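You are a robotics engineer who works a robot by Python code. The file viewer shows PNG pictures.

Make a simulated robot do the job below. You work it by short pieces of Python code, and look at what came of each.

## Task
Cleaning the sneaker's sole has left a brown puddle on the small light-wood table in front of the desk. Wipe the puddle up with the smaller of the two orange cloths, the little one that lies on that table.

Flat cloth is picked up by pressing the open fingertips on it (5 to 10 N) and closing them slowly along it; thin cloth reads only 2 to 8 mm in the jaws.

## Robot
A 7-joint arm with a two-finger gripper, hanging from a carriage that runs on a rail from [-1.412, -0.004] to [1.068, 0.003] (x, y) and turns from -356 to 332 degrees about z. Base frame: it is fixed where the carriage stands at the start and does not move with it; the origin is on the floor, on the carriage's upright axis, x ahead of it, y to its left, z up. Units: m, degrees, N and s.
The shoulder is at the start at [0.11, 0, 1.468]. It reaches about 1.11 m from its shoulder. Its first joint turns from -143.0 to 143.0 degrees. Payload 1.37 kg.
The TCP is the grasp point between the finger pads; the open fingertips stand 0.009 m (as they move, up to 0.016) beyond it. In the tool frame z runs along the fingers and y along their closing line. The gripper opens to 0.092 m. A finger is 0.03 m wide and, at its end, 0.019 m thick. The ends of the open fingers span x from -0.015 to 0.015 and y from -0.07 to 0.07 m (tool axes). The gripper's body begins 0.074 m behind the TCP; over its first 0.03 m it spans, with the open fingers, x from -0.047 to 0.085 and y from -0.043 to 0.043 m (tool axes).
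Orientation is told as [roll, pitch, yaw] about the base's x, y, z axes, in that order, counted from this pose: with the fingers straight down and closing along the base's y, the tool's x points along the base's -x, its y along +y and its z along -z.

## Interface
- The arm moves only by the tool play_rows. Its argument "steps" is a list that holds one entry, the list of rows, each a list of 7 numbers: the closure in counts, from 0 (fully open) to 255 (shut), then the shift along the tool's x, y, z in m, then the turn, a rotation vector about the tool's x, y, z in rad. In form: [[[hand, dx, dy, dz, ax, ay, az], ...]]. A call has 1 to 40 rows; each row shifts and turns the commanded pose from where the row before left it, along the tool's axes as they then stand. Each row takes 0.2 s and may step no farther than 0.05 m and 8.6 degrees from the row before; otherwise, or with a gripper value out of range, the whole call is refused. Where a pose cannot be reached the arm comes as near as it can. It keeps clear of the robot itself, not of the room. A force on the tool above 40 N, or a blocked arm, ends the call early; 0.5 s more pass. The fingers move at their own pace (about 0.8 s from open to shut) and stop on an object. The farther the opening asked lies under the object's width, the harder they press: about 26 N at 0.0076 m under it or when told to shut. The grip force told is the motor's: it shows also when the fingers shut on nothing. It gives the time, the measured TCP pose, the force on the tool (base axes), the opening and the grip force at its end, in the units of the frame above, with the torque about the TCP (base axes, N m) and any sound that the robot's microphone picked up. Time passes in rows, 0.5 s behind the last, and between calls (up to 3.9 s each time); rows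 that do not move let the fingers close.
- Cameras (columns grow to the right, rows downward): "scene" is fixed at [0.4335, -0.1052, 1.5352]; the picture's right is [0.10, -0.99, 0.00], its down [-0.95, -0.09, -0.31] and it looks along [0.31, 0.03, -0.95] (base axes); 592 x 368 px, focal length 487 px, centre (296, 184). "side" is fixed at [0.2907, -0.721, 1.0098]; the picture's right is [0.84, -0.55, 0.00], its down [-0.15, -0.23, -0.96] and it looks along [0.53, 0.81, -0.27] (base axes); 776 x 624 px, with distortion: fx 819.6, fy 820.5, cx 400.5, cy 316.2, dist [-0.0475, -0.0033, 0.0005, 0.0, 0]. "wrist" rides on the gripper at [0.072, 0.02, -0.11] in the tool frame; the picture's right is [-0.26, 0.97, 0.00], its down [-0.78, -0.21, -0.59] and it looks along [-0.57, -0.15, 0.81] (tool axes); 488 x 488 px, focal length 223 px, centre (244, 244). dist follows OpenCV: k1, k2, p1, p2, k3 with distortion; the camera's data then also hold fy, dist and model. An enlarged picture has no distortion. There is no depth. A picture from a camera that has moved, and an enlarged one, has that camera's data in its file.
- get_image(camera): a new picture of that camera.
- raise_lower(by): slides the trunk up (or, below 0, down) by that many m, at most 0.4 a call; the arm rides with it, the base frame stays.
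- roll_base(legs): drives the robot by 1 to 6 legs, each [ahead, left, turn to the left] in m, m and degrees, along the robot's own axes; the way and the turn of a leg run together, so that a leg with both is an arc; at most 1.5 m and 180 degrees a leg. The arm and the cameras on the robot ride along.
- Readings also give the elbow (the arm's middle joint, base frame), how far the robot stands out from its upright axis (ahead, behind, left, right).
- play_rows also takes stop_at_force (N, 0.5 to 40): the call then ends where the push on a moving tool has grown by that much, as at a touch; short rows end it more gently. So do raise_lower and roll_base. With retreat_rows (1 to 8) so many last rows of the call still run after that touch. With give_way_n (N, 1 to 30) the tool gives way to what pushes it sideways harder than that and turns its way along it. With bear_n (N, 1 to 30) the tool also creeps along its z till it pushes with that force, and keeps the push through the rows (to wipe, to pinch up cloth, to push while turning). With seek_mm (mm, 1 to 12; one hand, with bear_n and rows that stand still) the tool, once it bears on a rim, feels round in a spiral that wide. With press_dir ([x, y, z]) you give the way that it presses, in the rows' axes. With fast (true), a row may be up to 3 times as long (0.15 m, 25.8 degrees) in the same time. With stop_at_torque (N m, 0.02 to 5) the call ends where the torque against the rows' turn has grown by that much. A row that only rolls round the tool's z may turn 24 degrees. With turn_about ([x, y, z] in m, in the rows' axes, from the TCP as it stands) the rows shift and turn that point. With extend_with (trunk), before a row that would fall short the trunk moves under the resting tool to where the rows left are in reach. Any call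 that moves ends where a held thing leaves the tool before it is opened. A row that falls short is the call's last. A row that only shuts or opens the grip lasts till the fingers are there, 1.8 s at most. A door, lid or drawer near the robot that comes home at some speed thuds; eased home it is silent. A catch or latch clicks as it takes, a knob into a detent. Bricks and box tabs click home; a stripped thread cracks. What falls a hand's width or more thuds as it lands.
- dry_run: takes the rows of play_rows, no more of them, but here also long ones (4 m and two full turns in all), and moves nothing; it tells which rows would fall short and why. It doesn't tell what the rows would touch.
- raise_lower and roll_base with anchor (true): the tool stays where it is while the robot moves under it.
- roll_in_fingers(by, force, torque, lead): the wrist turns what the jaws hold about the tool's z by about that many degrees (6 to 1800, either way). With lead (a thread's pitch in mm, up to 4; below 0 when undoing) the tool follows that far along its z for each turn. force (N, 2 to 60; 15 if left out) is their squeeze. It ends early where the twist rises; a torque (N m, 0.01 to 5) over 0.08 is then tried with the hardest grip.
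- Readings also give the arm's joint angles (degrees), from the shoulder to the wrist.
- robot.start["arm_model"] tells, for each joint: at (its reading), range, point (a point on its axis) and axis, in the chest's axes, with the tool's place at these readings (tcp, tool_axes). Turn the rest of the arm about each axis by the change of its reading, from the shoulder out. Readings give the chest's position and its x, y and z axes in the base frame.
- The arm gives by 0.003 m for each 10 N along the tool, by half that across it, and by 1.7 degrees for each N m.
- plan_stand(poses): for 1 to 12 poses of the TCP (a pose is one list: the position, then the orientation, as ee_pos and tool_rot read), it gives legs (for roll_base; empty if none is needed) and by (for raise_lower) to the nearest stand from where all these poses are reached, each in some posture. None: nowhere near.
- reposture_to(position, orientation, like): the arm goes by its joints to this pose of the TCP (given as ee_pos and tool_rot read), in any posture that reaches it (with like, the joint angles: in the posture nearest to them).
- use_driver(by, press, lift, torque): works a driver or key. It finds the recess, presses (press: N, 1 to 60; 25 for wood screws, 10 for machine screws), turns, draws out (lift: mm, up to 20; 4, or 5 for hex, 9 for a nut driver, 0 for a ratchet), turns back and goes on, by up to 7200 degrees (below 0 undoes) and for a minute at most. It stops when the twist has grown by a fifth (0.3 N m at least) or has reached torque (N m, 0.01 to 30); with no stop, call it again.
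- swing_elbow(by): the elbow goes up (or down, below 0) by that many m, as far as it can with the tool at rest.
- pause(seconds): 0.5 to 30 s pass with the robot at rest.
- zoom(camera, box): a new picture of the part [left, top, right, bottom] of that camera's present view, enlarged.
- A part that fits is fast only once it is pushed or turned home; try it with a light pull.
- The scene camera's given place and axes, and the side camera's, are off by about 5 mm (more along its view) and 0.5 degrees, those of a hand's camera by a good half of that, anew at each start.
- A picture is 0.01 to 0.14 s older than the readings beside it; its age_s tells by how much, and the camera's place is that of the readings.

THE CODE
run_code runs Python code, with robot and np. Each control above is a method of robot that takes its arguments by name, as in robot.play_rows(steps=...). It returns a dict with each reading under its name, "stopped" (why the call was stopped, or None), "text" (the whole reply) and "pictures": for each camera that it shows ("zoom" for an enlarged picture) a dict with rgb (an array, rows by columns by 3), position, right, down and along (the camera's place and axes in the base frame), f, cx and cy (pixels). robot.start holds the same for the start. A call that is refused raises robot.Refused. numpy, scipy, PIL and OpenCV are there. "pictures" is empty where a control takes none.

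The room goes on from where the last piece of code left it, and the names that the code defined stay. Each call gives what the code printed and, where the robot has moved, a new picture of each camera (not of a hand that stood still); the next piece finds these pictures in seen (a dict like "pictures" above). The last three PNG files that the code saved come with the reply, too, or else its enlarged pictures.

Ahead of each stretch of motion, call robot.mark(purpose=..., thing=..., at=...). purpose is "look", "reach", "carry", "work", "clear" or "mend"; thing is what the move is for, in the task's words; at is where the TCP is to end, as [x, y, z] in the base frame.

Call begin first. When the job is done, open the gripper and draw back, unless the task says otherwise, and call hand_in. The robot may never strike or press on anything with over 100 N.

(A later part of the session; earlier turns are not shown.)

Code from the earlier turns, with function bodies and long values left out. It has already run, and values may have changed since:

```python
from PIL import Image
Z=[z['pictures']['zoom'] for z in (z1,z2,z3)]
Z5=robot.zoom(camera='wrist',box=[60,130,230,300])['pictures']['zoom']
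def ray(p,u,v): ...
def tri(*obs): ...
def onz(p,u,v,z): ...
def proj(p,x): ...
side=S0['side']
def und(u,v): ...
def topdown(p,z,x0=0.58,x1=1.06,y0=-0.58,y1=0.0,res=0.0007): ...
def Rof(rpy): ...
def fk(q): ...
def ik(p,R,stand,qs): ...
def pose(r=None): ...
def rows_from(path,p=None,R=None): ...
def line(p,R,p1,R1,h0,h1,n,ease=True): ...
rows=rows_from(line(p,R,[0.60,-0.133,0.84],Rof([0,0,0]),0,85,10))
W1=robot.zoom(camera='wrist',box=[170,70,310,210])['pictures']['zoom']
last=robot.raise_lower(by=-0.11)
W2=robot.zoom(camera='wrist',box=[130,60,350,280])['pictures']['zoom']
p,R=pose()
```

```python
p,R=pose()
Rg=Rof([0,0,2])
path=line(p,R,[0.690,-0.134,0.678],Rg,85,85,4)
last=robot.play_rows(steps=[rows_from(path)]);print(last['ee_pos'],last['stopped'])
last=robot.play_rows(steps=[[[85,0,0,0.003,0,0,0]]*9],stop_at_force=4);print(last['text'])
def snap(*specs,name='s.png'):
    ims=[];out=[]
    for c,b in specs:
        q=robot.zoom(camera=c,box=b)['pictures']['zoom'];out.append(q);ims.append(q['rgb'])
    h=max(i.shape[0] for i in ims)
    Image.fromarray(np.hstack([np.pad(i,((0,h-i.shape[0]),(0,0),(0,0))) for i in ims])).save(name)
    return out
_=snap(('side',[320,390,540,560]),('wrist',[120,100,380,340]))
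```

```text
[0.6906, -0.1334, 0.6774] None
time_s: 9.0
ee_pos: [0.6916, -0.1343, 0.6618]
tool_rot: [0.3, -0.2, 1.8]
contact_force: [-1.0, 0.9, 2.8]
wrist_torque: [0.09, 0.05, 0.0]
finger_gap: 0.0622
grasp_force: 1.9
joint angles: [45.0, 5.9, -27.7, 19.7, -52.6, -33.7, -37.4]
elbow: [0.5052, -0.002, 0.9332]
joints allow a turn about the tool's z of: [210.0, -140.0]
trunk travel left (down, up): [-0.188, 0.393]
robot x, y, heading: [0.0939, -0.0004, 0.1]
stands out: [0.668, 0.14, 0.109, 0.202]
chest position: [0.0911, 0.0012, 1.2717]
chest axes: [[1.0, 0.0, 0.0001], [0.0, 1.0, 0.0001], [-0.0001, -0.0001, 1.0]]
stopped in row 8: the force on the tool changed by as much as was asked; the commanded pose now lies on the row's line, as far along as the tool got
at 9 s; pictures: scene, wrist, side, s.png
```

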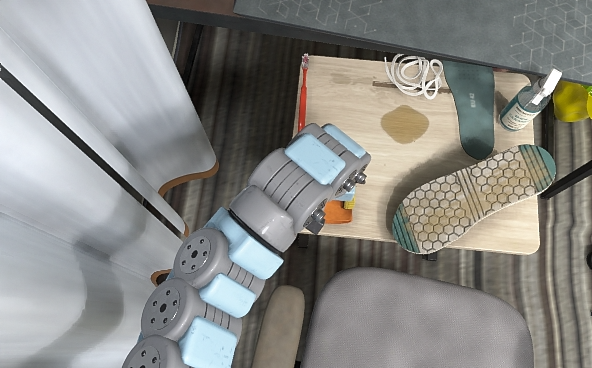

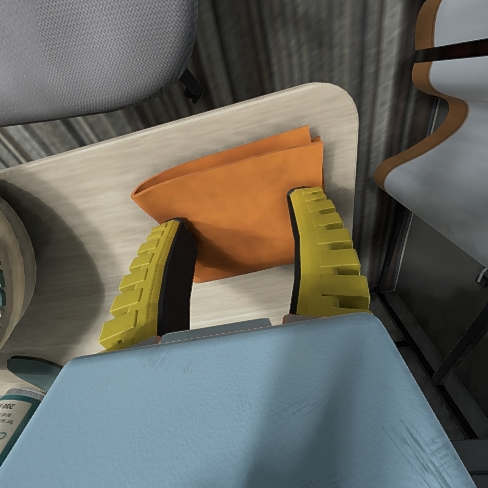

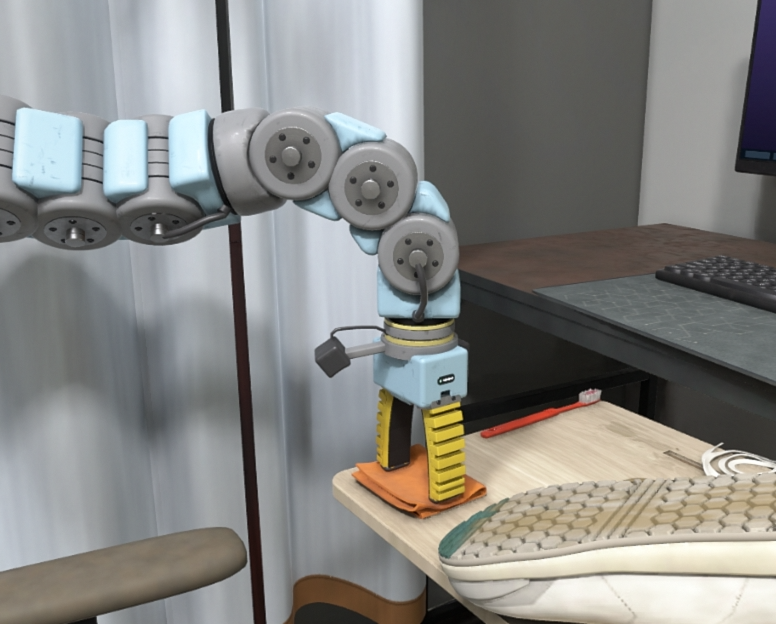

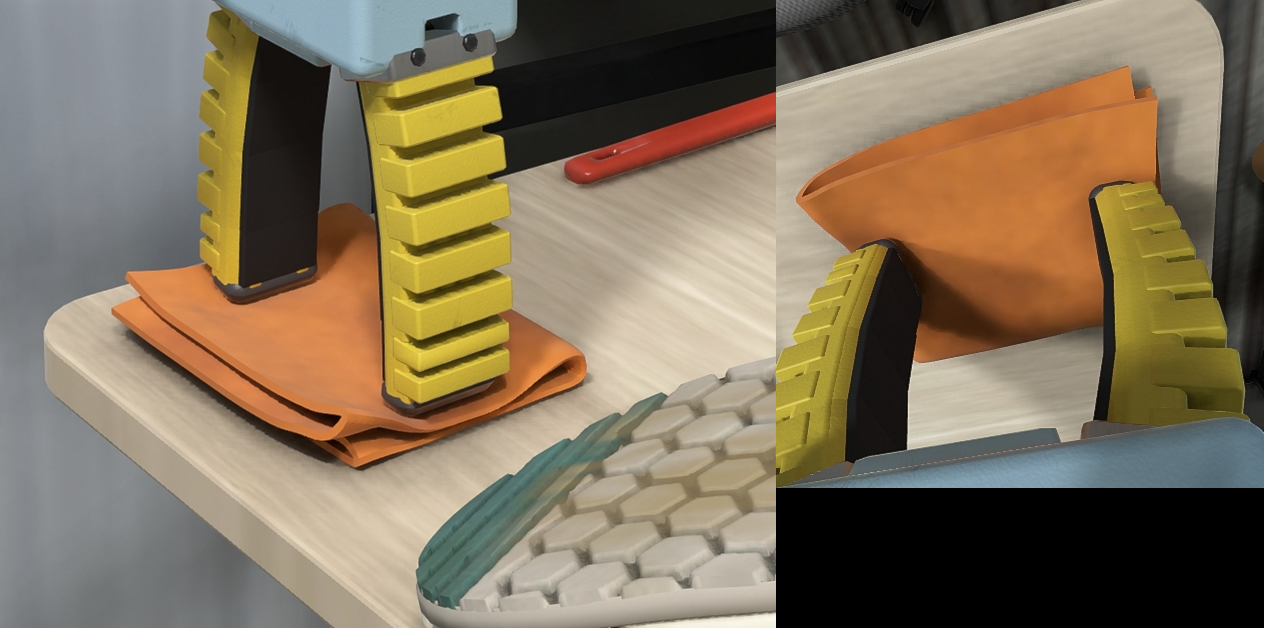

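```python
hs=[85,85,85]+list(np.linspace(85,255,18).round()[1:])+[255,255]
last=robot.play_rows(steps=[[[float(h),0,0,0,0,0,0] for h in hs]],bear_n=6);print(last['text'])
_=snap(('side',[320,390,540,560]),('wrist',[120,100,380,340]))
```

```text
time_s: 10.7
ee_pos: [0.69, -0.1351, 0.663]
tool_rot: [0.2, -0.1, 1.8]
contact_force: [-0.8, -1.1, 1.9]
mean force: [-0.19, 0.39, 4.48]
wrist_torque: [0.04, 0.01, -0.02]
finger_gap: 0.0546
grasp_force: 2.0
joint angles: [44.7, 5.9, -27.6, 19.8, -52.7, -33.8, -37.3]
elbow: [0.5051, -0.002, 0.9325]
joints allow a turn about the tool's z of: [210.0, -140.0]
trunk travel left (down, up): [-0.188, 0.393]
robot x, y, heading: [0.0939, -0.0004, 0.1]
stands out: [0.668, 0.14, 0.109, 0.201]
chest position: [0.0913, 0.0011, 1.2716]
chest axes: [[1.0, -0.0001, 0.0003], [0.0001, 1.0, -0.0001], [-0.0003, 0.0001, 1.0]]
stopped in row 5: the held thing left the tool; the commanded pose is now the measured one
at 11 s; pictures: scene, wrist, side, s.png
```

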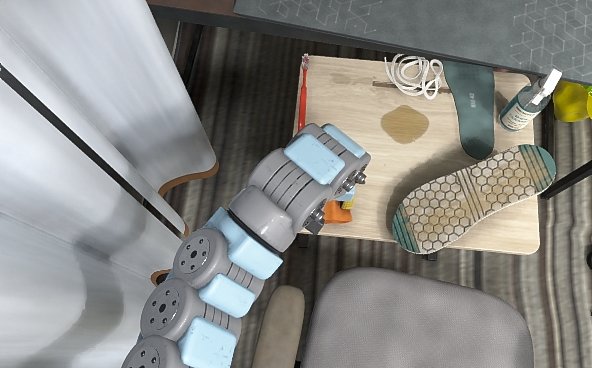

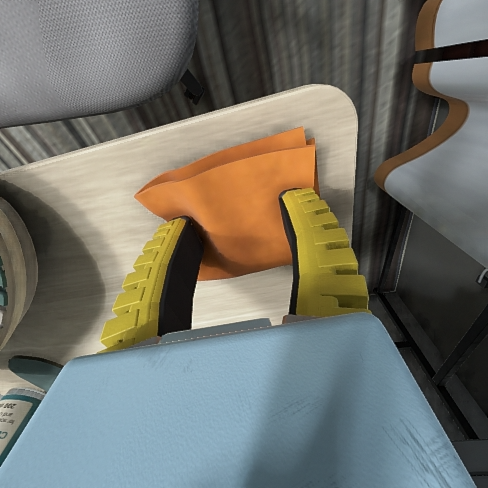

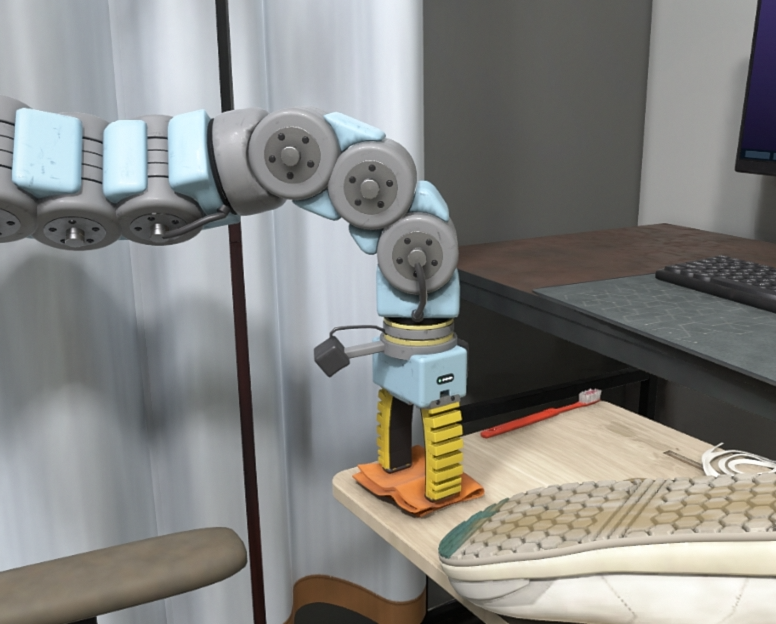

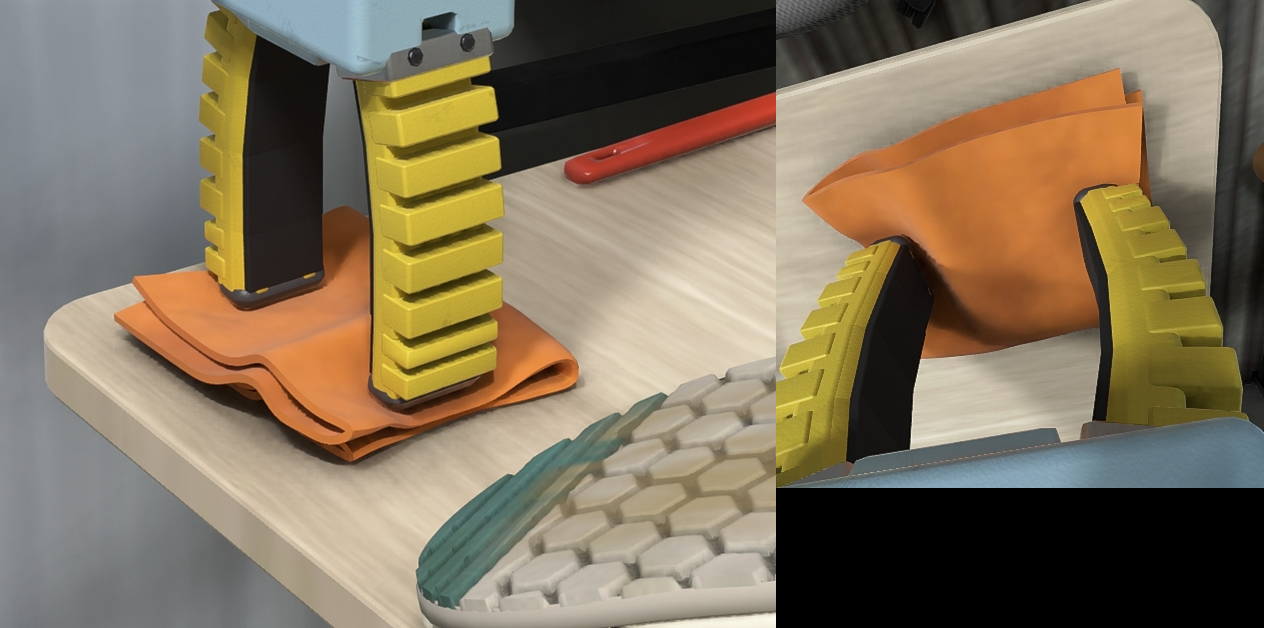

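```python
hs=[105,105,105]+list(np.linspace(105,255,14).round()[1:])+[255,255]
last=robot.play_rows(steps=[[[float(h),0,0,0,0,0,0] for h in hs]],bear_n=7);print(last['text'])
_=snap(('side',[320,390,540,560]),('wrist',[120,100,380,340]))
```

```text
time_s: 19.5
ee_pos: [0.6916, -0.1347, 0.6603]
tool_rot: [0.4, -0.1, 1.6]
contact_force: [0.6, 0.8, 5.6]
mean force: [-0.09, 1.0, 6.71]
wrist_torque: [0.07, -0.02, -0.01]
finger_gap: 0.0078
grasp_force: 11.1
joint angles: [44.8, 5.9, -27.4, 19.7, -52.1, -33.8, -37.1]
elbow: [0.5021, -0.0048, 0.9309]
joints allow a turn about the tool's z of: [210.0, -140.0]
trunk travel left (down, up): [-0.188, 0.393]
robot x, y, heading: [0.0939, -0.0004, 0.1]
stands out: [0.668, 0.14, 0.109, 0.202]
chest position: [0.0914, 0.0012, 1.2717]
chest axes: [[1.0, 0.0, 0.0004], [0.0, 1.0, 0.0001], [-0.0004, -0.0001, 1.0]]
at 19 s; pictures: scene, wrist, side, s.png
```

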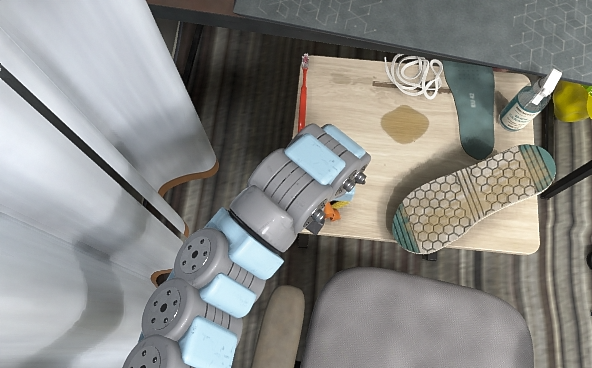

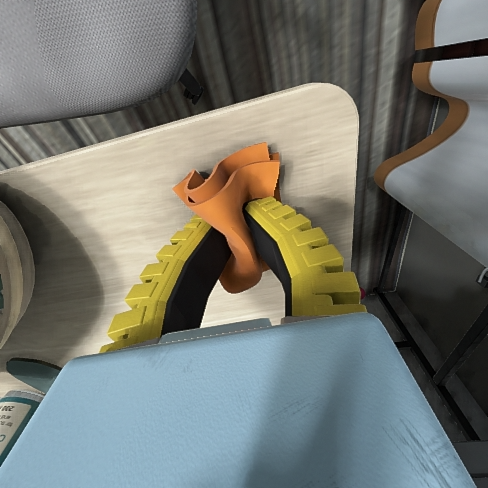

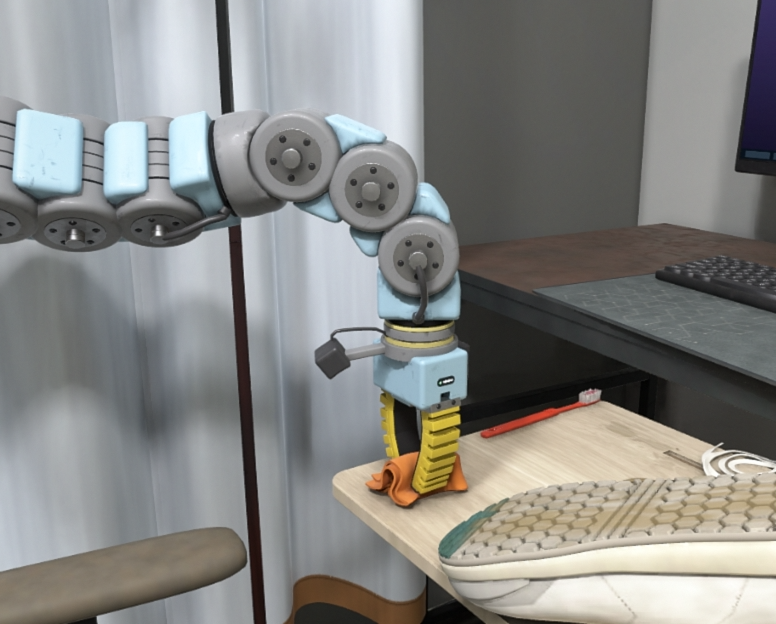

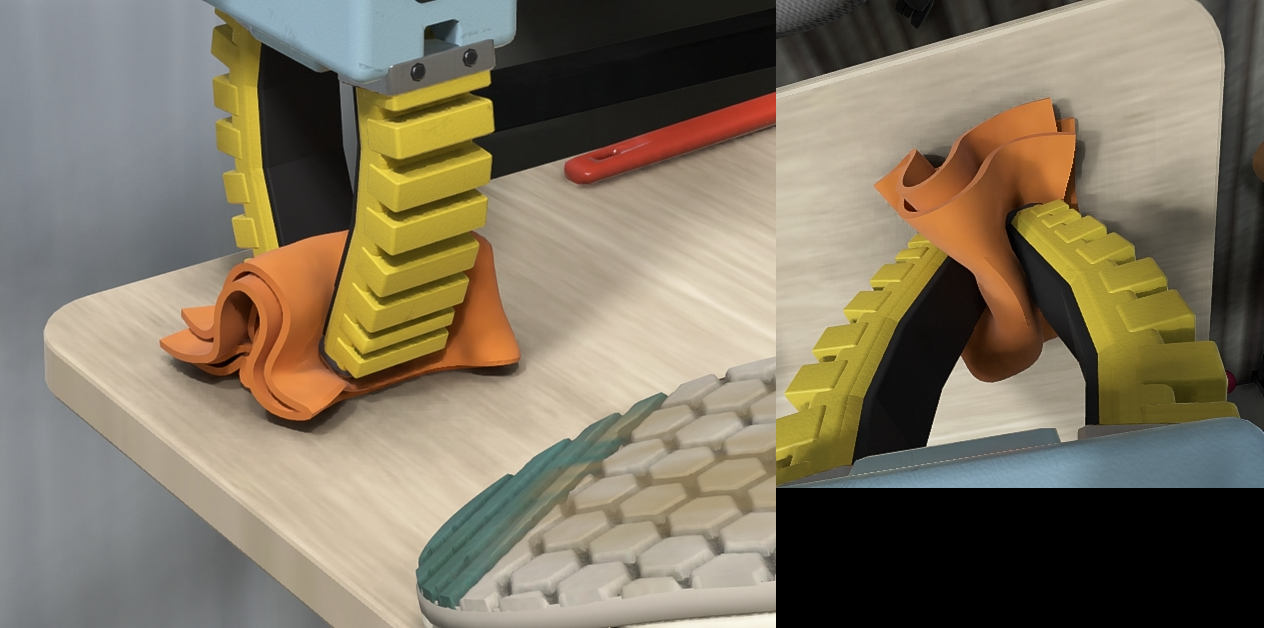

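```python
p,R=pose()
path=line(p,R,p+[0,0,0.012],R,255,255,1)
path+=line(path[-1][0],R,[0.677,-0.14,0.75],Rof([0,0,-40]),255,255,7)
rows=rows_from(path)
t=robot.dry_run(steps=[rows])['text'];print(t)
if 'every row is in reach' in t:
    robot.mark(purpose='carry',thing='the little orange cloth, to the puddle',at=[0.872,-0.30,0.662])
    last=robot.play_rows(steps=[rows]);print(last['text'])
    _=snap(('side',[300,300,540,540]),('wrist',[120,100,380,340]))
```

```text
every row is in reach
time_s: 21.5
ee_pos: [0.6761, -0.1382, 0.7482]
tool_rot: [-0.2, -0.1, -39.8]
contact_force: [0.2, 0.1, -1.7]
wrist_torque: [-0.01, 0.04, 0.0]
finger_gap: 0.0069
grasp_force: 10.8
joint angles: [35.6, 7.0, -29.1, 24.7, -61.6, -38.4, -4.1]
elbow: [0.5128, 0.0177, 0.9763]
joints allow a turn about the tool's z of: [170.0, -160.0]
trunk travel left (down, up): [-0.188, 0.393]
robot x, y, heading: [0.0939, -0.0004, 0.1]
stands out: [0.653, 0.14, 0.128, 0.206]
chest position: [0.091, 0.0011, 1.2717]
chest axes: [[1.0, 0.0, 0.0], [0.0, 1.0, 0.0], [0.0, 0.0, 1.0]]
at 22 s; pictures: scene, wrist, side, s.png
```

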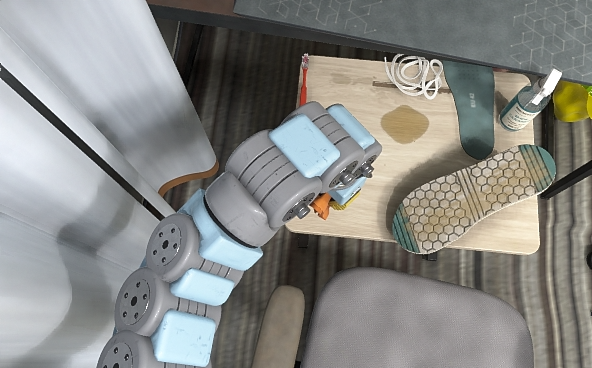

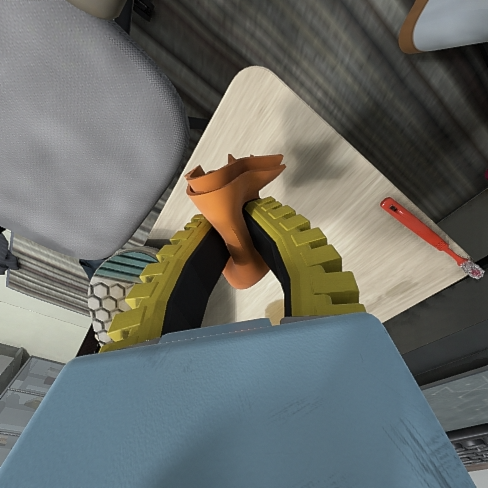

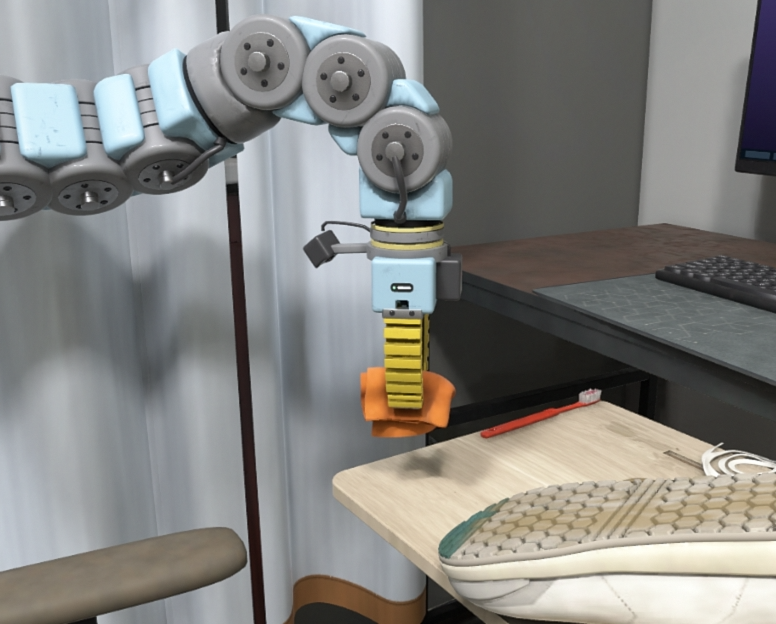

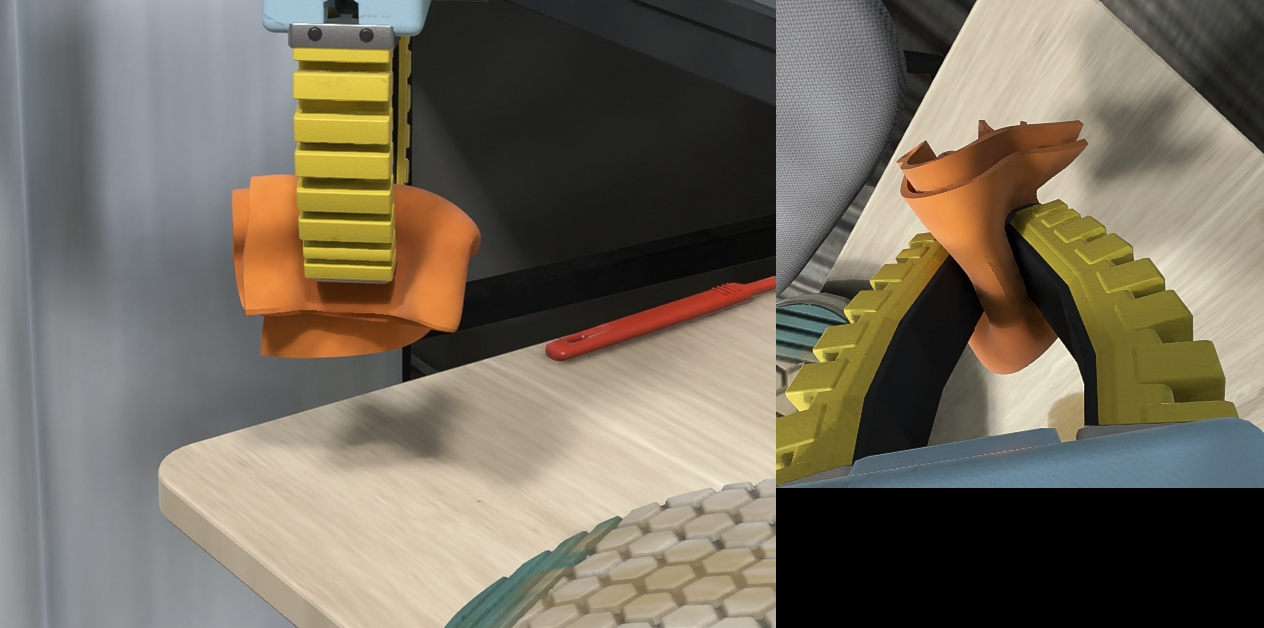

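```python
last=robot.roll_base(legs=[[0.245,0,-14]]);print(last['text'])
_=snap(('side',[480,280,776,540]),('scene',[340,40,500,180]))
```

```text
time_s: 23.6
ee_pos: [0.8666, -0.2749, 0.7491]
tool_rot: [-0.2, -0.1, -53.7]
contact_force: [0.7, 0.2, 0.8]
wrist_torque: [-0.03, 0.01, 0.03]
finger_gap: 0.0069
grasp_force: 10.3
joint angles: [35.8, 7.0, -29.1, 24.6, -61.5, -38.4, -4.1]
elbow: [0.7458, -0.0826, 0.9752]
trunk travel left (down, up): [-0.188, 0.393]
robot x, y, heading: [0.3308, 0.0014, -14.0]
stands out: [0.654, 0.14, 0.128, 0.206]
chest position: [0.3331, 0.001, 1.2717]
chest axes: [[0.9704, -0.2415, 0.0001], [0.2415, 0.9704, 0.0], [-0.0001, 0.0001, 1.0]]
at 24 s; pictures: scene, wrist, side, s.png
```

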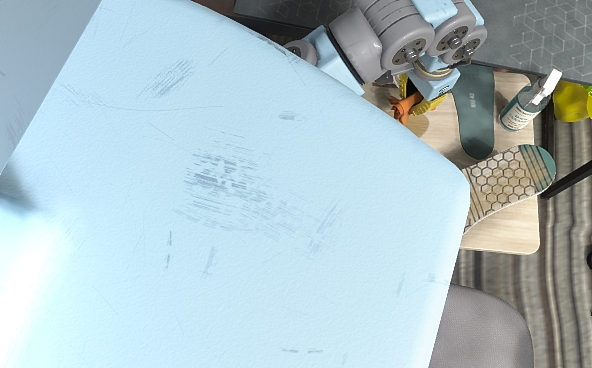

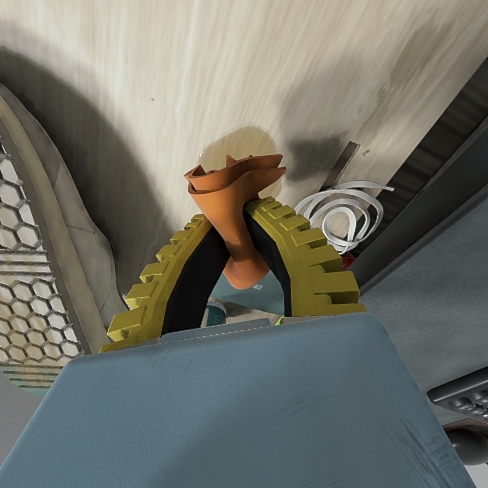

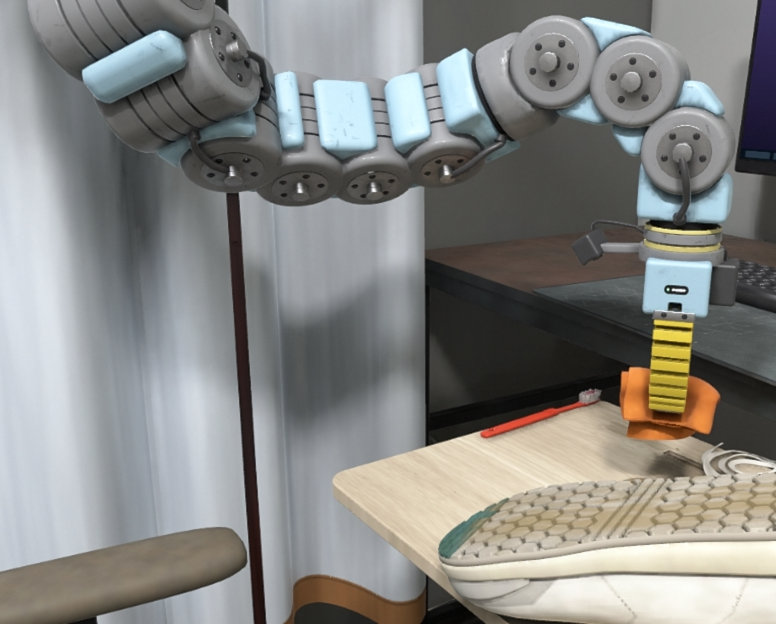

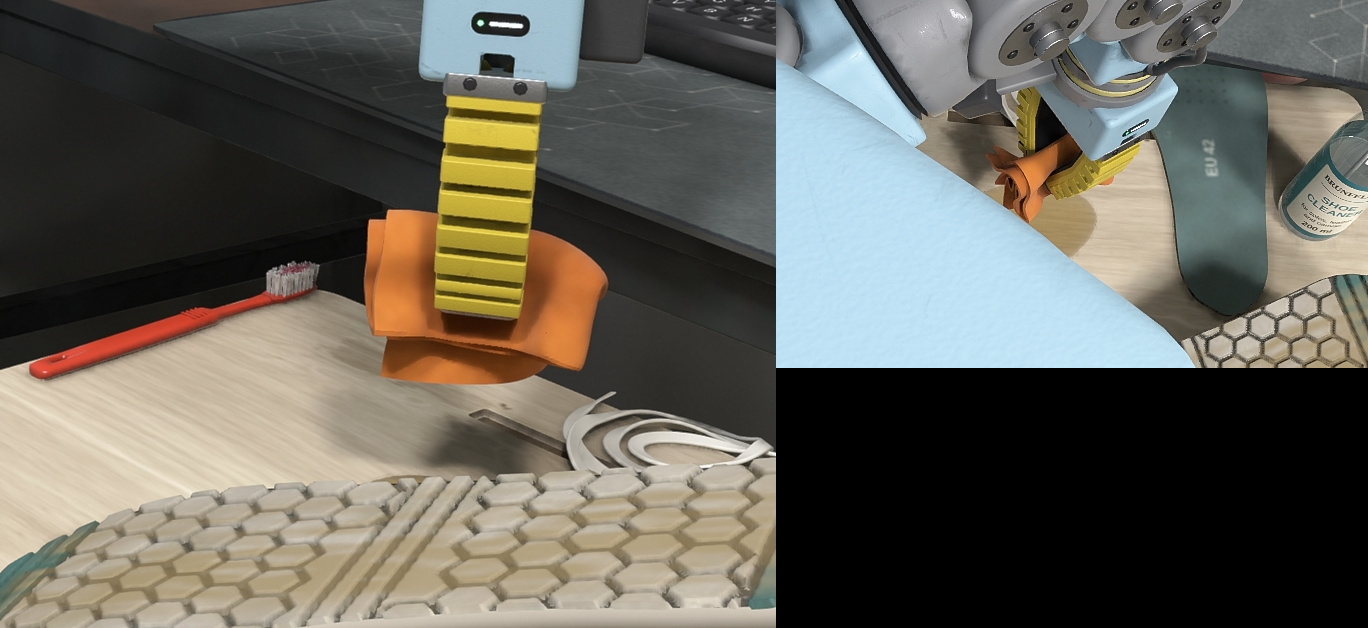

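```python
W3full=seen['wrist']
W3=robot.zoom(camera='wrist',box=[130,40,430,340])['pictures']['zoom']
a=topdown(W3,0.640,0.74,1.04,-0.44,-0.14,0.0005);b=topdown(Z[0],0.640,0.74,1.04,-0.44,-0.14,0.0005)
Image.fromarray(np.hstack([a,b])).save('td.png')
W4=robot.zoom(camera='wrist',box=[268,60,488,320])['pictures']['zoom']
Image.fromarray(np.hstack([W3['rgb'],(255*(W4['rgb']/255.)**0.6).astype('u1')])).save('w.png')
```

```text
at 24 s; pictures: td.png, w.png
```

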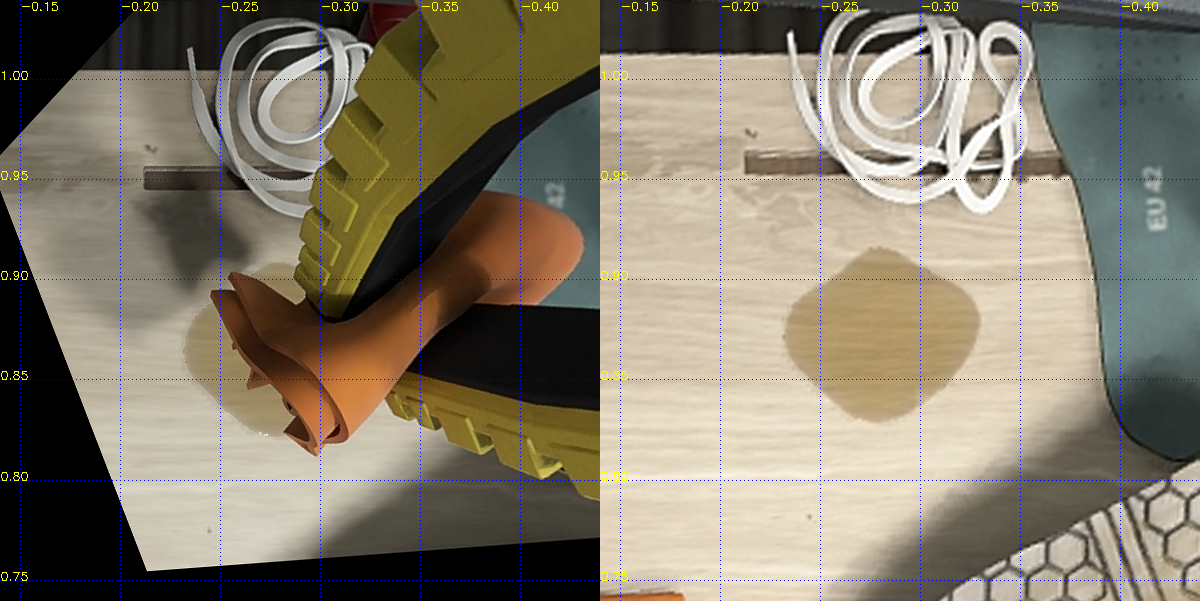

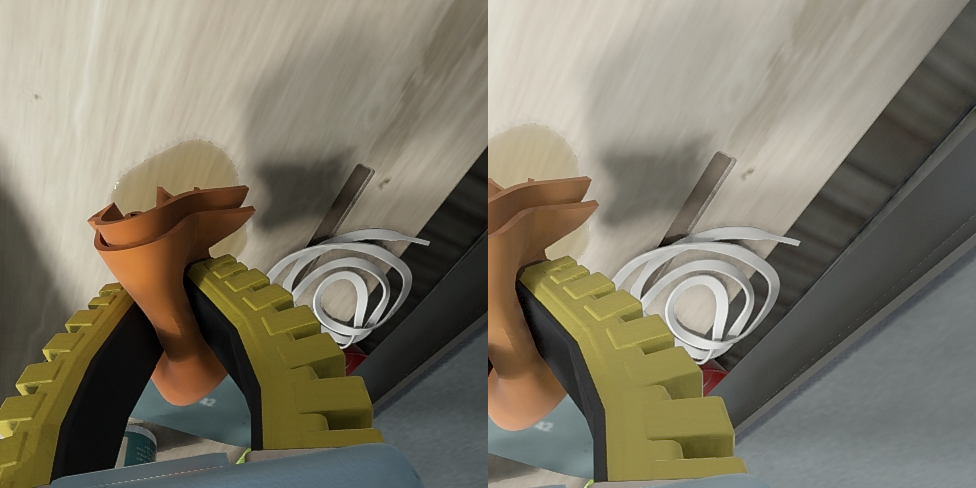

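```python
print('desk edge',onz(W4,488,235,0.747),onz(W4,264,425,0.747),onz(W4,488,215,0.745),onz(W4,245,425,0.745))
p,R=pose()
Rw=Rof([0,0,-90])
path=line(p,R,[0.879,-0.313,0.688],Rw,255,255,7)
path+=line(path[-1][0],Rw,[0.866,-0.317,0.668],Rw,255,255,4,ease=False)
rows=rows_from(path)
t=robot.dry_run(steps=[rows_from(path+[(np.array([0.893,-0.32,0.657]),Rw,255)])])['text'];print(t)
if 'every row is in reach' in t:
    last=robot.play_rows(steps=[rows]);print(last['text'])
    _=snap(('scene',[340,40,500,180]),('wrist',[100,60,400,340]))
```

```text
desk edge [ 0.9739 -0.201   0.747 ] [ 0.9668 -0.2844  0.747 ] [ 0.9709 -0.1969  0.745 ] [ 0.9622 -0.2885  0.745 ]
every row is in reach
time_s: 26.2
ee_pos: [0.8676, -0.3176, 0.6671]
tool_rot: [0.2, 0.0, -90.0]
contact_force: [0.9, -0.7, 1.4]
wrist_torque: [-0.03, -0.02, 0.06]
finger_gap: 0.0078
grasp_force: 10.5
joint angles: [49.8, 6.6, -27.1, 19.3, -51.0, -34.0, 37.0]
elbow: [0.7314, -0.1348, 0.9352]
joints allow a turn about the tool's z of: [130.0, -240.0]
trunk travel left (down, up): [-0.188, 0.393]
robot x, y, heading: [0.3316, 0.0031, -14.0]
stands out: [0.664, 0.14, 0.109, 0.247]
chest position: [0.3329, 0.0012, 1.2713]
chest axes: [[0.9704, -0.2417, 0.0001], [0.2417, 0.9704, 0.0], [-0.0001, 0.0, 1.0]]
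at 26 s; pictures: scene, wrist, side, s.png
```

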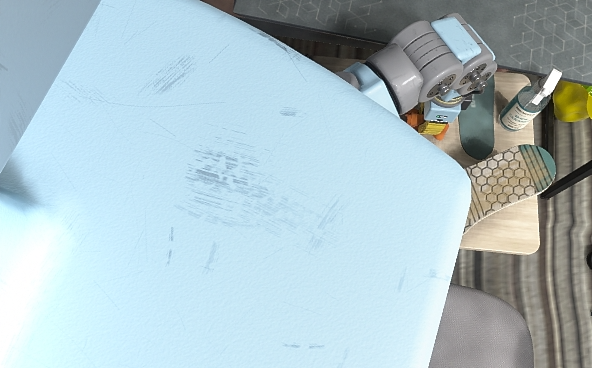

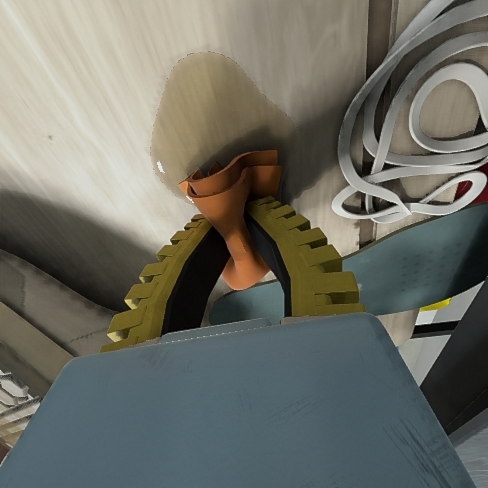

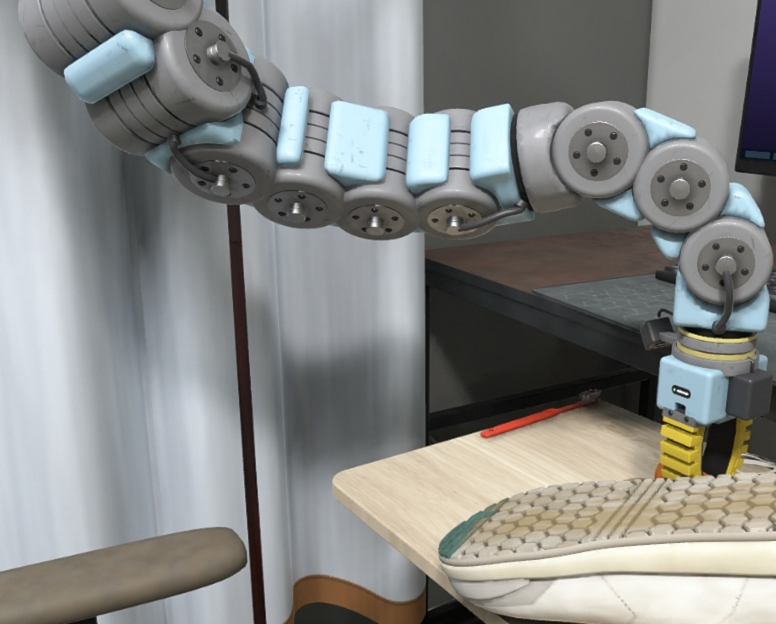

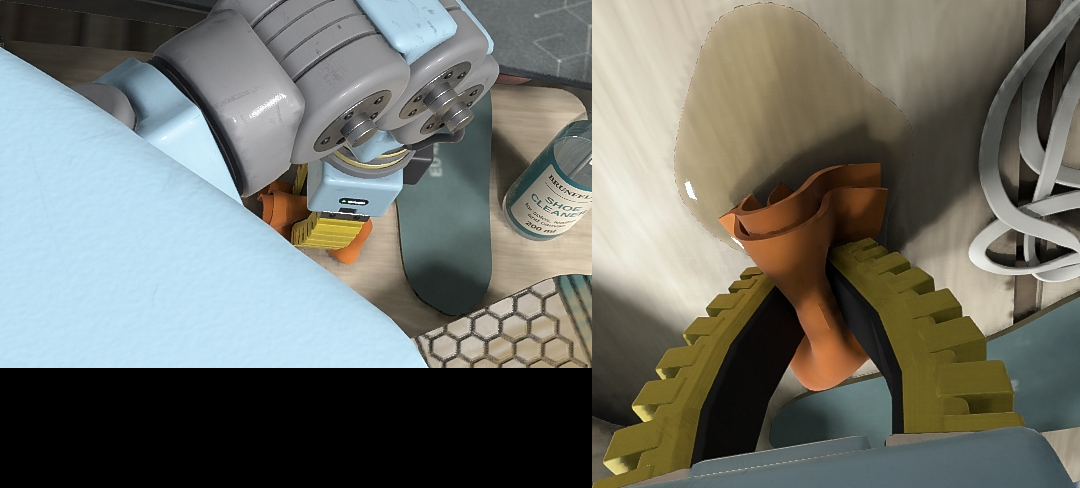

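```python
robot.mark(purpose='work',thing='wipe up the brown puddle with the little orange cloth',at=[0.866,-0.318,0.660])
p,R=pose()
c=np.array([0.863,-0.281]);z=p[2]
path=[(p,Rw,255)]*5
for a in np.linspace(0,2*np.pi,31)[1:]:
    path.append((np.array([c[0]-0.028*np.sin(a),c[1]-0.037*np.cos(a),z]),Rw,255))
last=robot.play_rows(steps=[rows_from(path,p,Rw)],bear_n=5);print(last['text'])
_=snap(('scene',[340,40,500,180]),('wrist',[100,20,400,320]))
```

```text
time_s: 33.6
ee_pos: [0.8656, -0.3174, 0.6602]
tool_rot: [0.5, 0.0, -89.9]
contact_force: [3.1, -0.8, 5.9]
wrist_torque: [0.02, -0.13, 0.02]
finger_gap: 0.0078
grasp_force: 10.9
joint angles: [47.8, 6.6, -25.4, 19.8, -48.0, -34.1, 36.9]
elbow: [0.7211, -0.1333, 0.9251]
joints allow a turn about the tool's z of: [130.0, -240.0]
trunk travel left (down, up): [-0.188, 0.393]
robot x, y, heading: [0.3316, 0.0031, -14.0]
stands out: [0.661, 0.139, 0.109, 0.248]
chest position: [0.3336, 0.0001, 1.2708]
chest axes: [[0.9703, -0.2417, 0.0009], [0.2417, 0.9703, 0.0], [-0.0009, 0.0002, 1.0]]
at 34 s; pictures: scene, wrist, side, s.png
```

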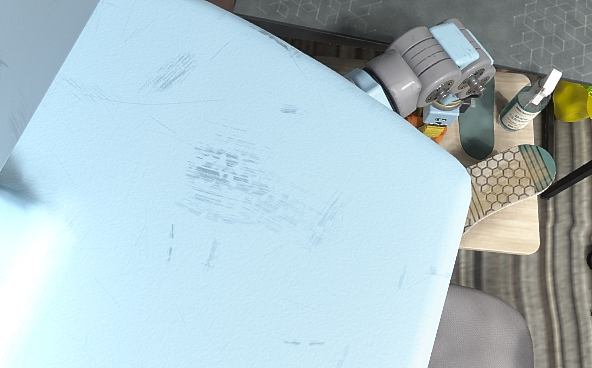

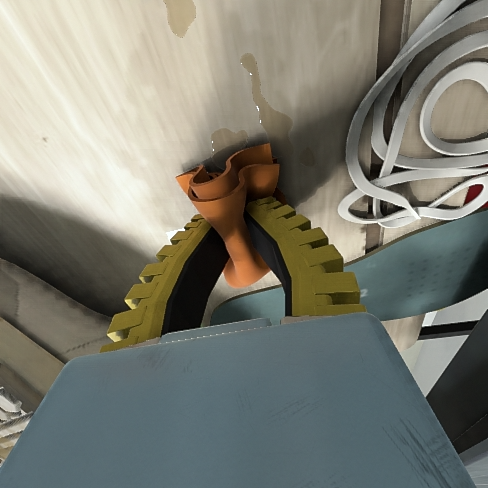

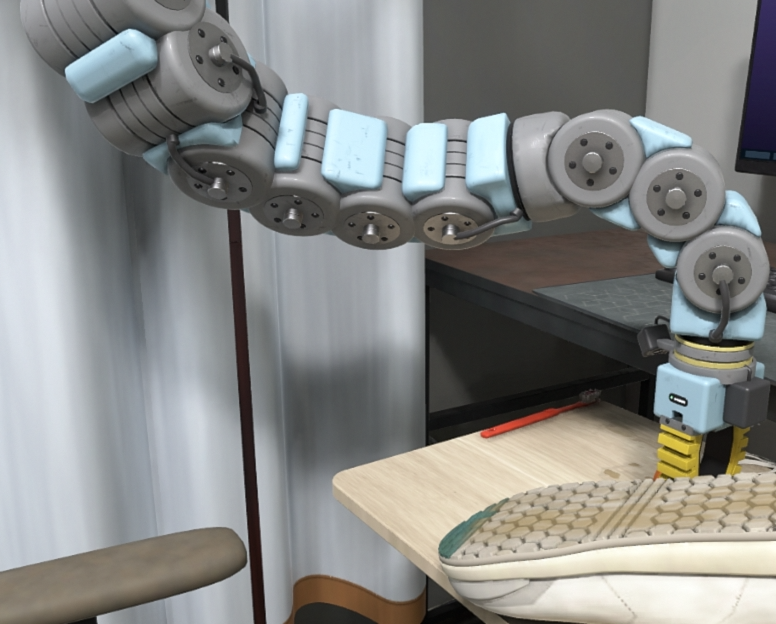

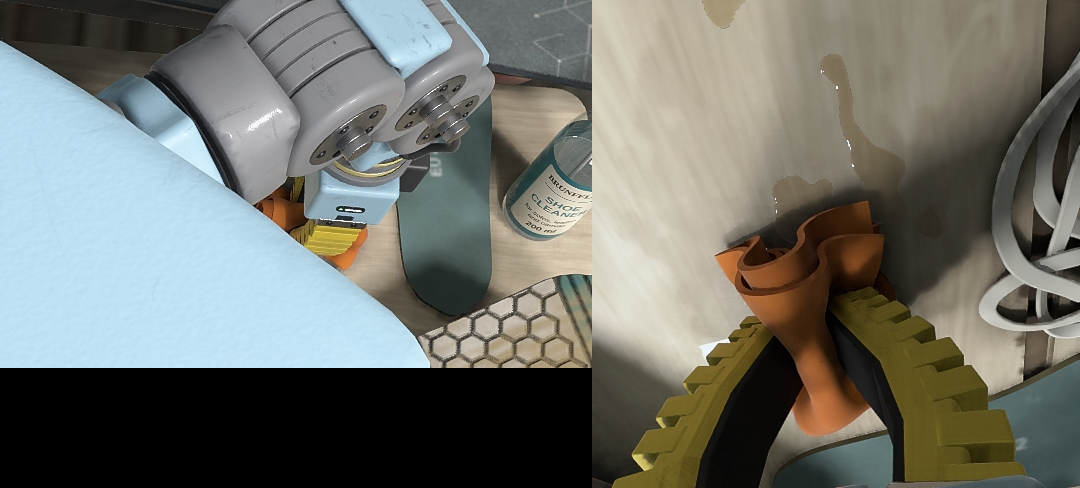

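```python
def maps(name='td.png',box=(0.76,1.0,-0.42,-0.14)):
    w=robot.get_image(camera='wrist')['pictures']['wrist']
    s=robot.zoom(camera='scene',box=[340,70,480,180])['pictures']['zoom']
    a=topdown(w,0.640,*box,0.0004);b=topdown(s,0.640,*box,0.0004)
    Image.fromarray(np.hstack([a,b])).save(name)
    return w,s
w,s=maps()
_=snap(('side',[540,420,700,500]),('wrist',[110,0,330,260]))
```

```text
at 34 s; pictures: td.png, s.png
```

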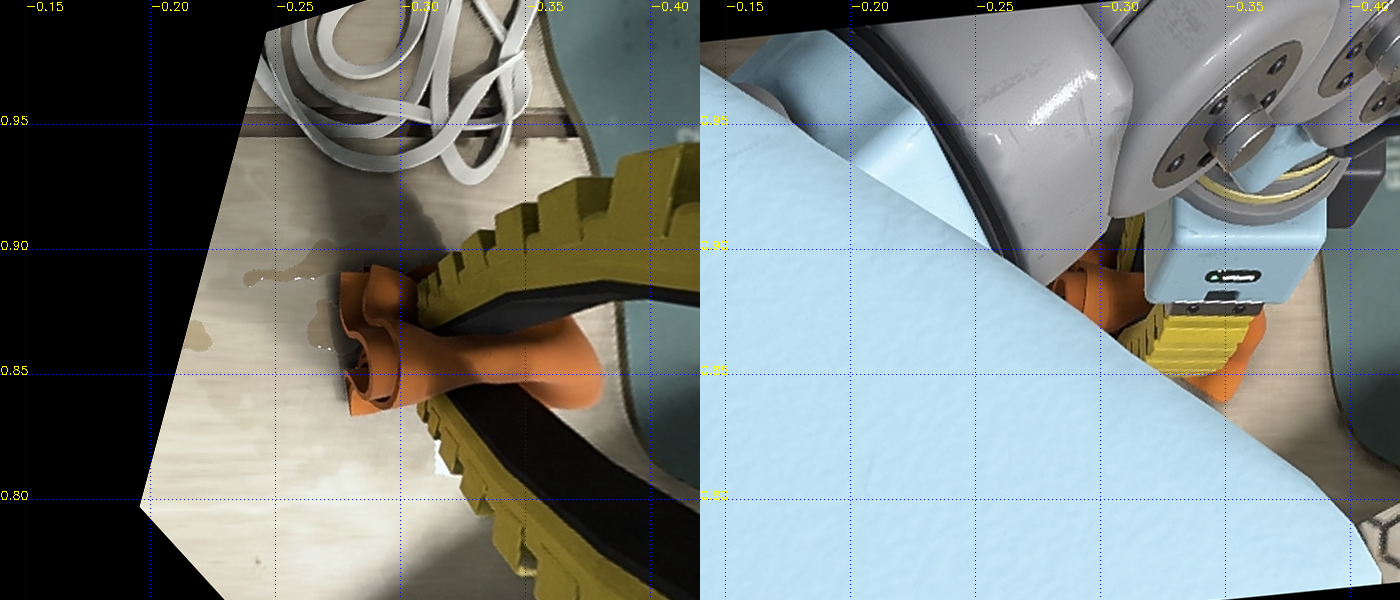

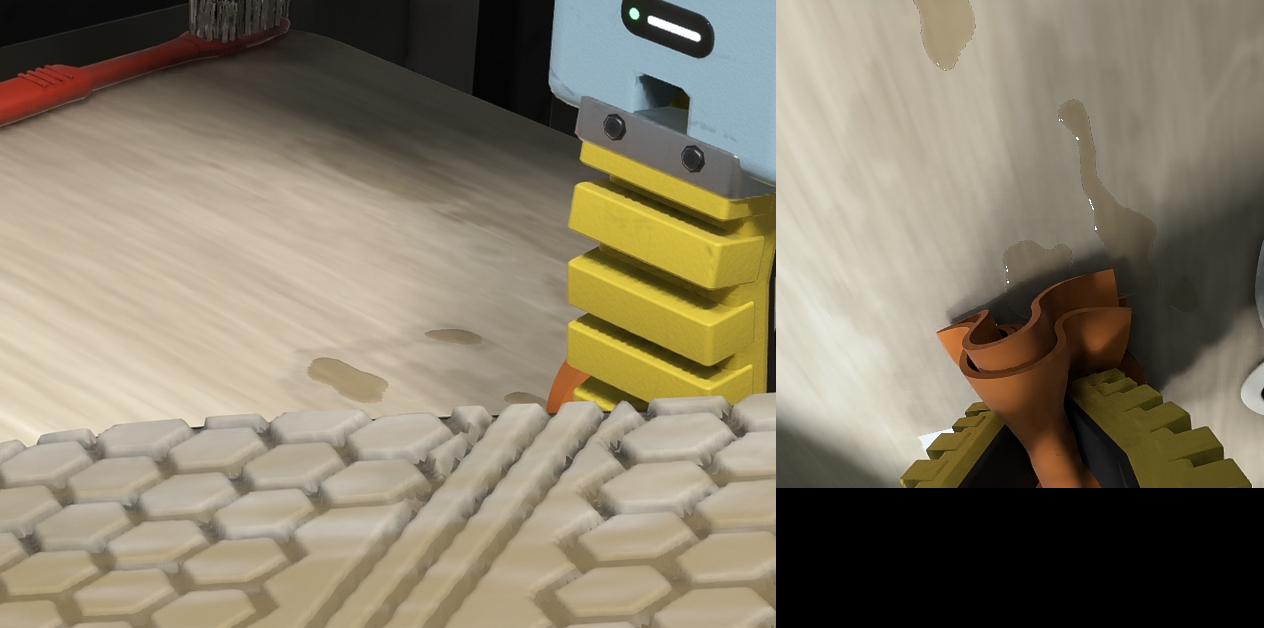

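```python
for uv in [(310,365),(385,395),(453,336),(525,398)]: print(onz(_[0],*uv,0.640))
def poly(pts,z,step=0.007):
    pts=np.array(pts,float)
    for _i in range(2):   # round the corners
        q=[pts[0]]
        for a,b in zip(pts[:-1],pts[1:]):
            L=np.linalg.norm(b-a);k=min(0.25,0.006/L)
            q+= [a+(b-a)*k,b-(b-a)*k]
        pts=np.array(q+[pts[-1]])
    s=np.r_[0,np.cumsum(np.linalg.norm(np.diff(pts,axis=0),axis=1))]
    n=int(np.ceil(s[-1]/step));t=np.linspace(0,s[-1],n+1)[1:]
    return [(np.array([np.interp(u,s,pts[:,0]),np.interp(u,s,pts[:,1]),z]),Rw,255) for u in t]
cmd=np.array([0.863,-0.318])
def wipe(pts,n=4,step=0.007):
    global last,cmd
    path=poly([cmd]+pts,0.66,step);print(len(path),'rows')
    last=robot.play_rows(steps=[rows_from(path,np.r_[cmd,0.66],Rw)],bear_n=n);cmd=np.array(pts[-1])
    print({k:last[k] for k in ('time_s','ee_pos','tool_rot','contact_force','finger_gap','stopped')})
robot.mark(purpose='work',thing='wipe up the brown puddle with the little orange cloth',at=[0.862,-0.325,0.660])
wipe([[0.897,-0.300],[0.899,-0.27],[0.893,-0.203],[0.866,-0.198],[0.862,-0.325]],step=0.0077)
w,s=maps()
_=snap(('side',[520,410,700,500]),('wrist',[110,0,330,260]))
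```

```text
[ 0.8698 -0.2085  0.64  ]
[ 0.8725 -0.2266  0.64  ]
[ 0.9054 -0.2155  0.64  ]
[ 0.8955 -0.2432  0.64  ]
37 rows
{'time_s': 41.4, 'ee_pos': [0.8629, -0.3236, 0.6607], 'tool_rot': [0.1, 0.1, -90.0], 'contact_force': [-1.2, 1.6, 3.7], 'finger_gap': 0.0078, 'stopped': None}
at 41 s; pictures: scene, wrist, side, td.png, s.png
```

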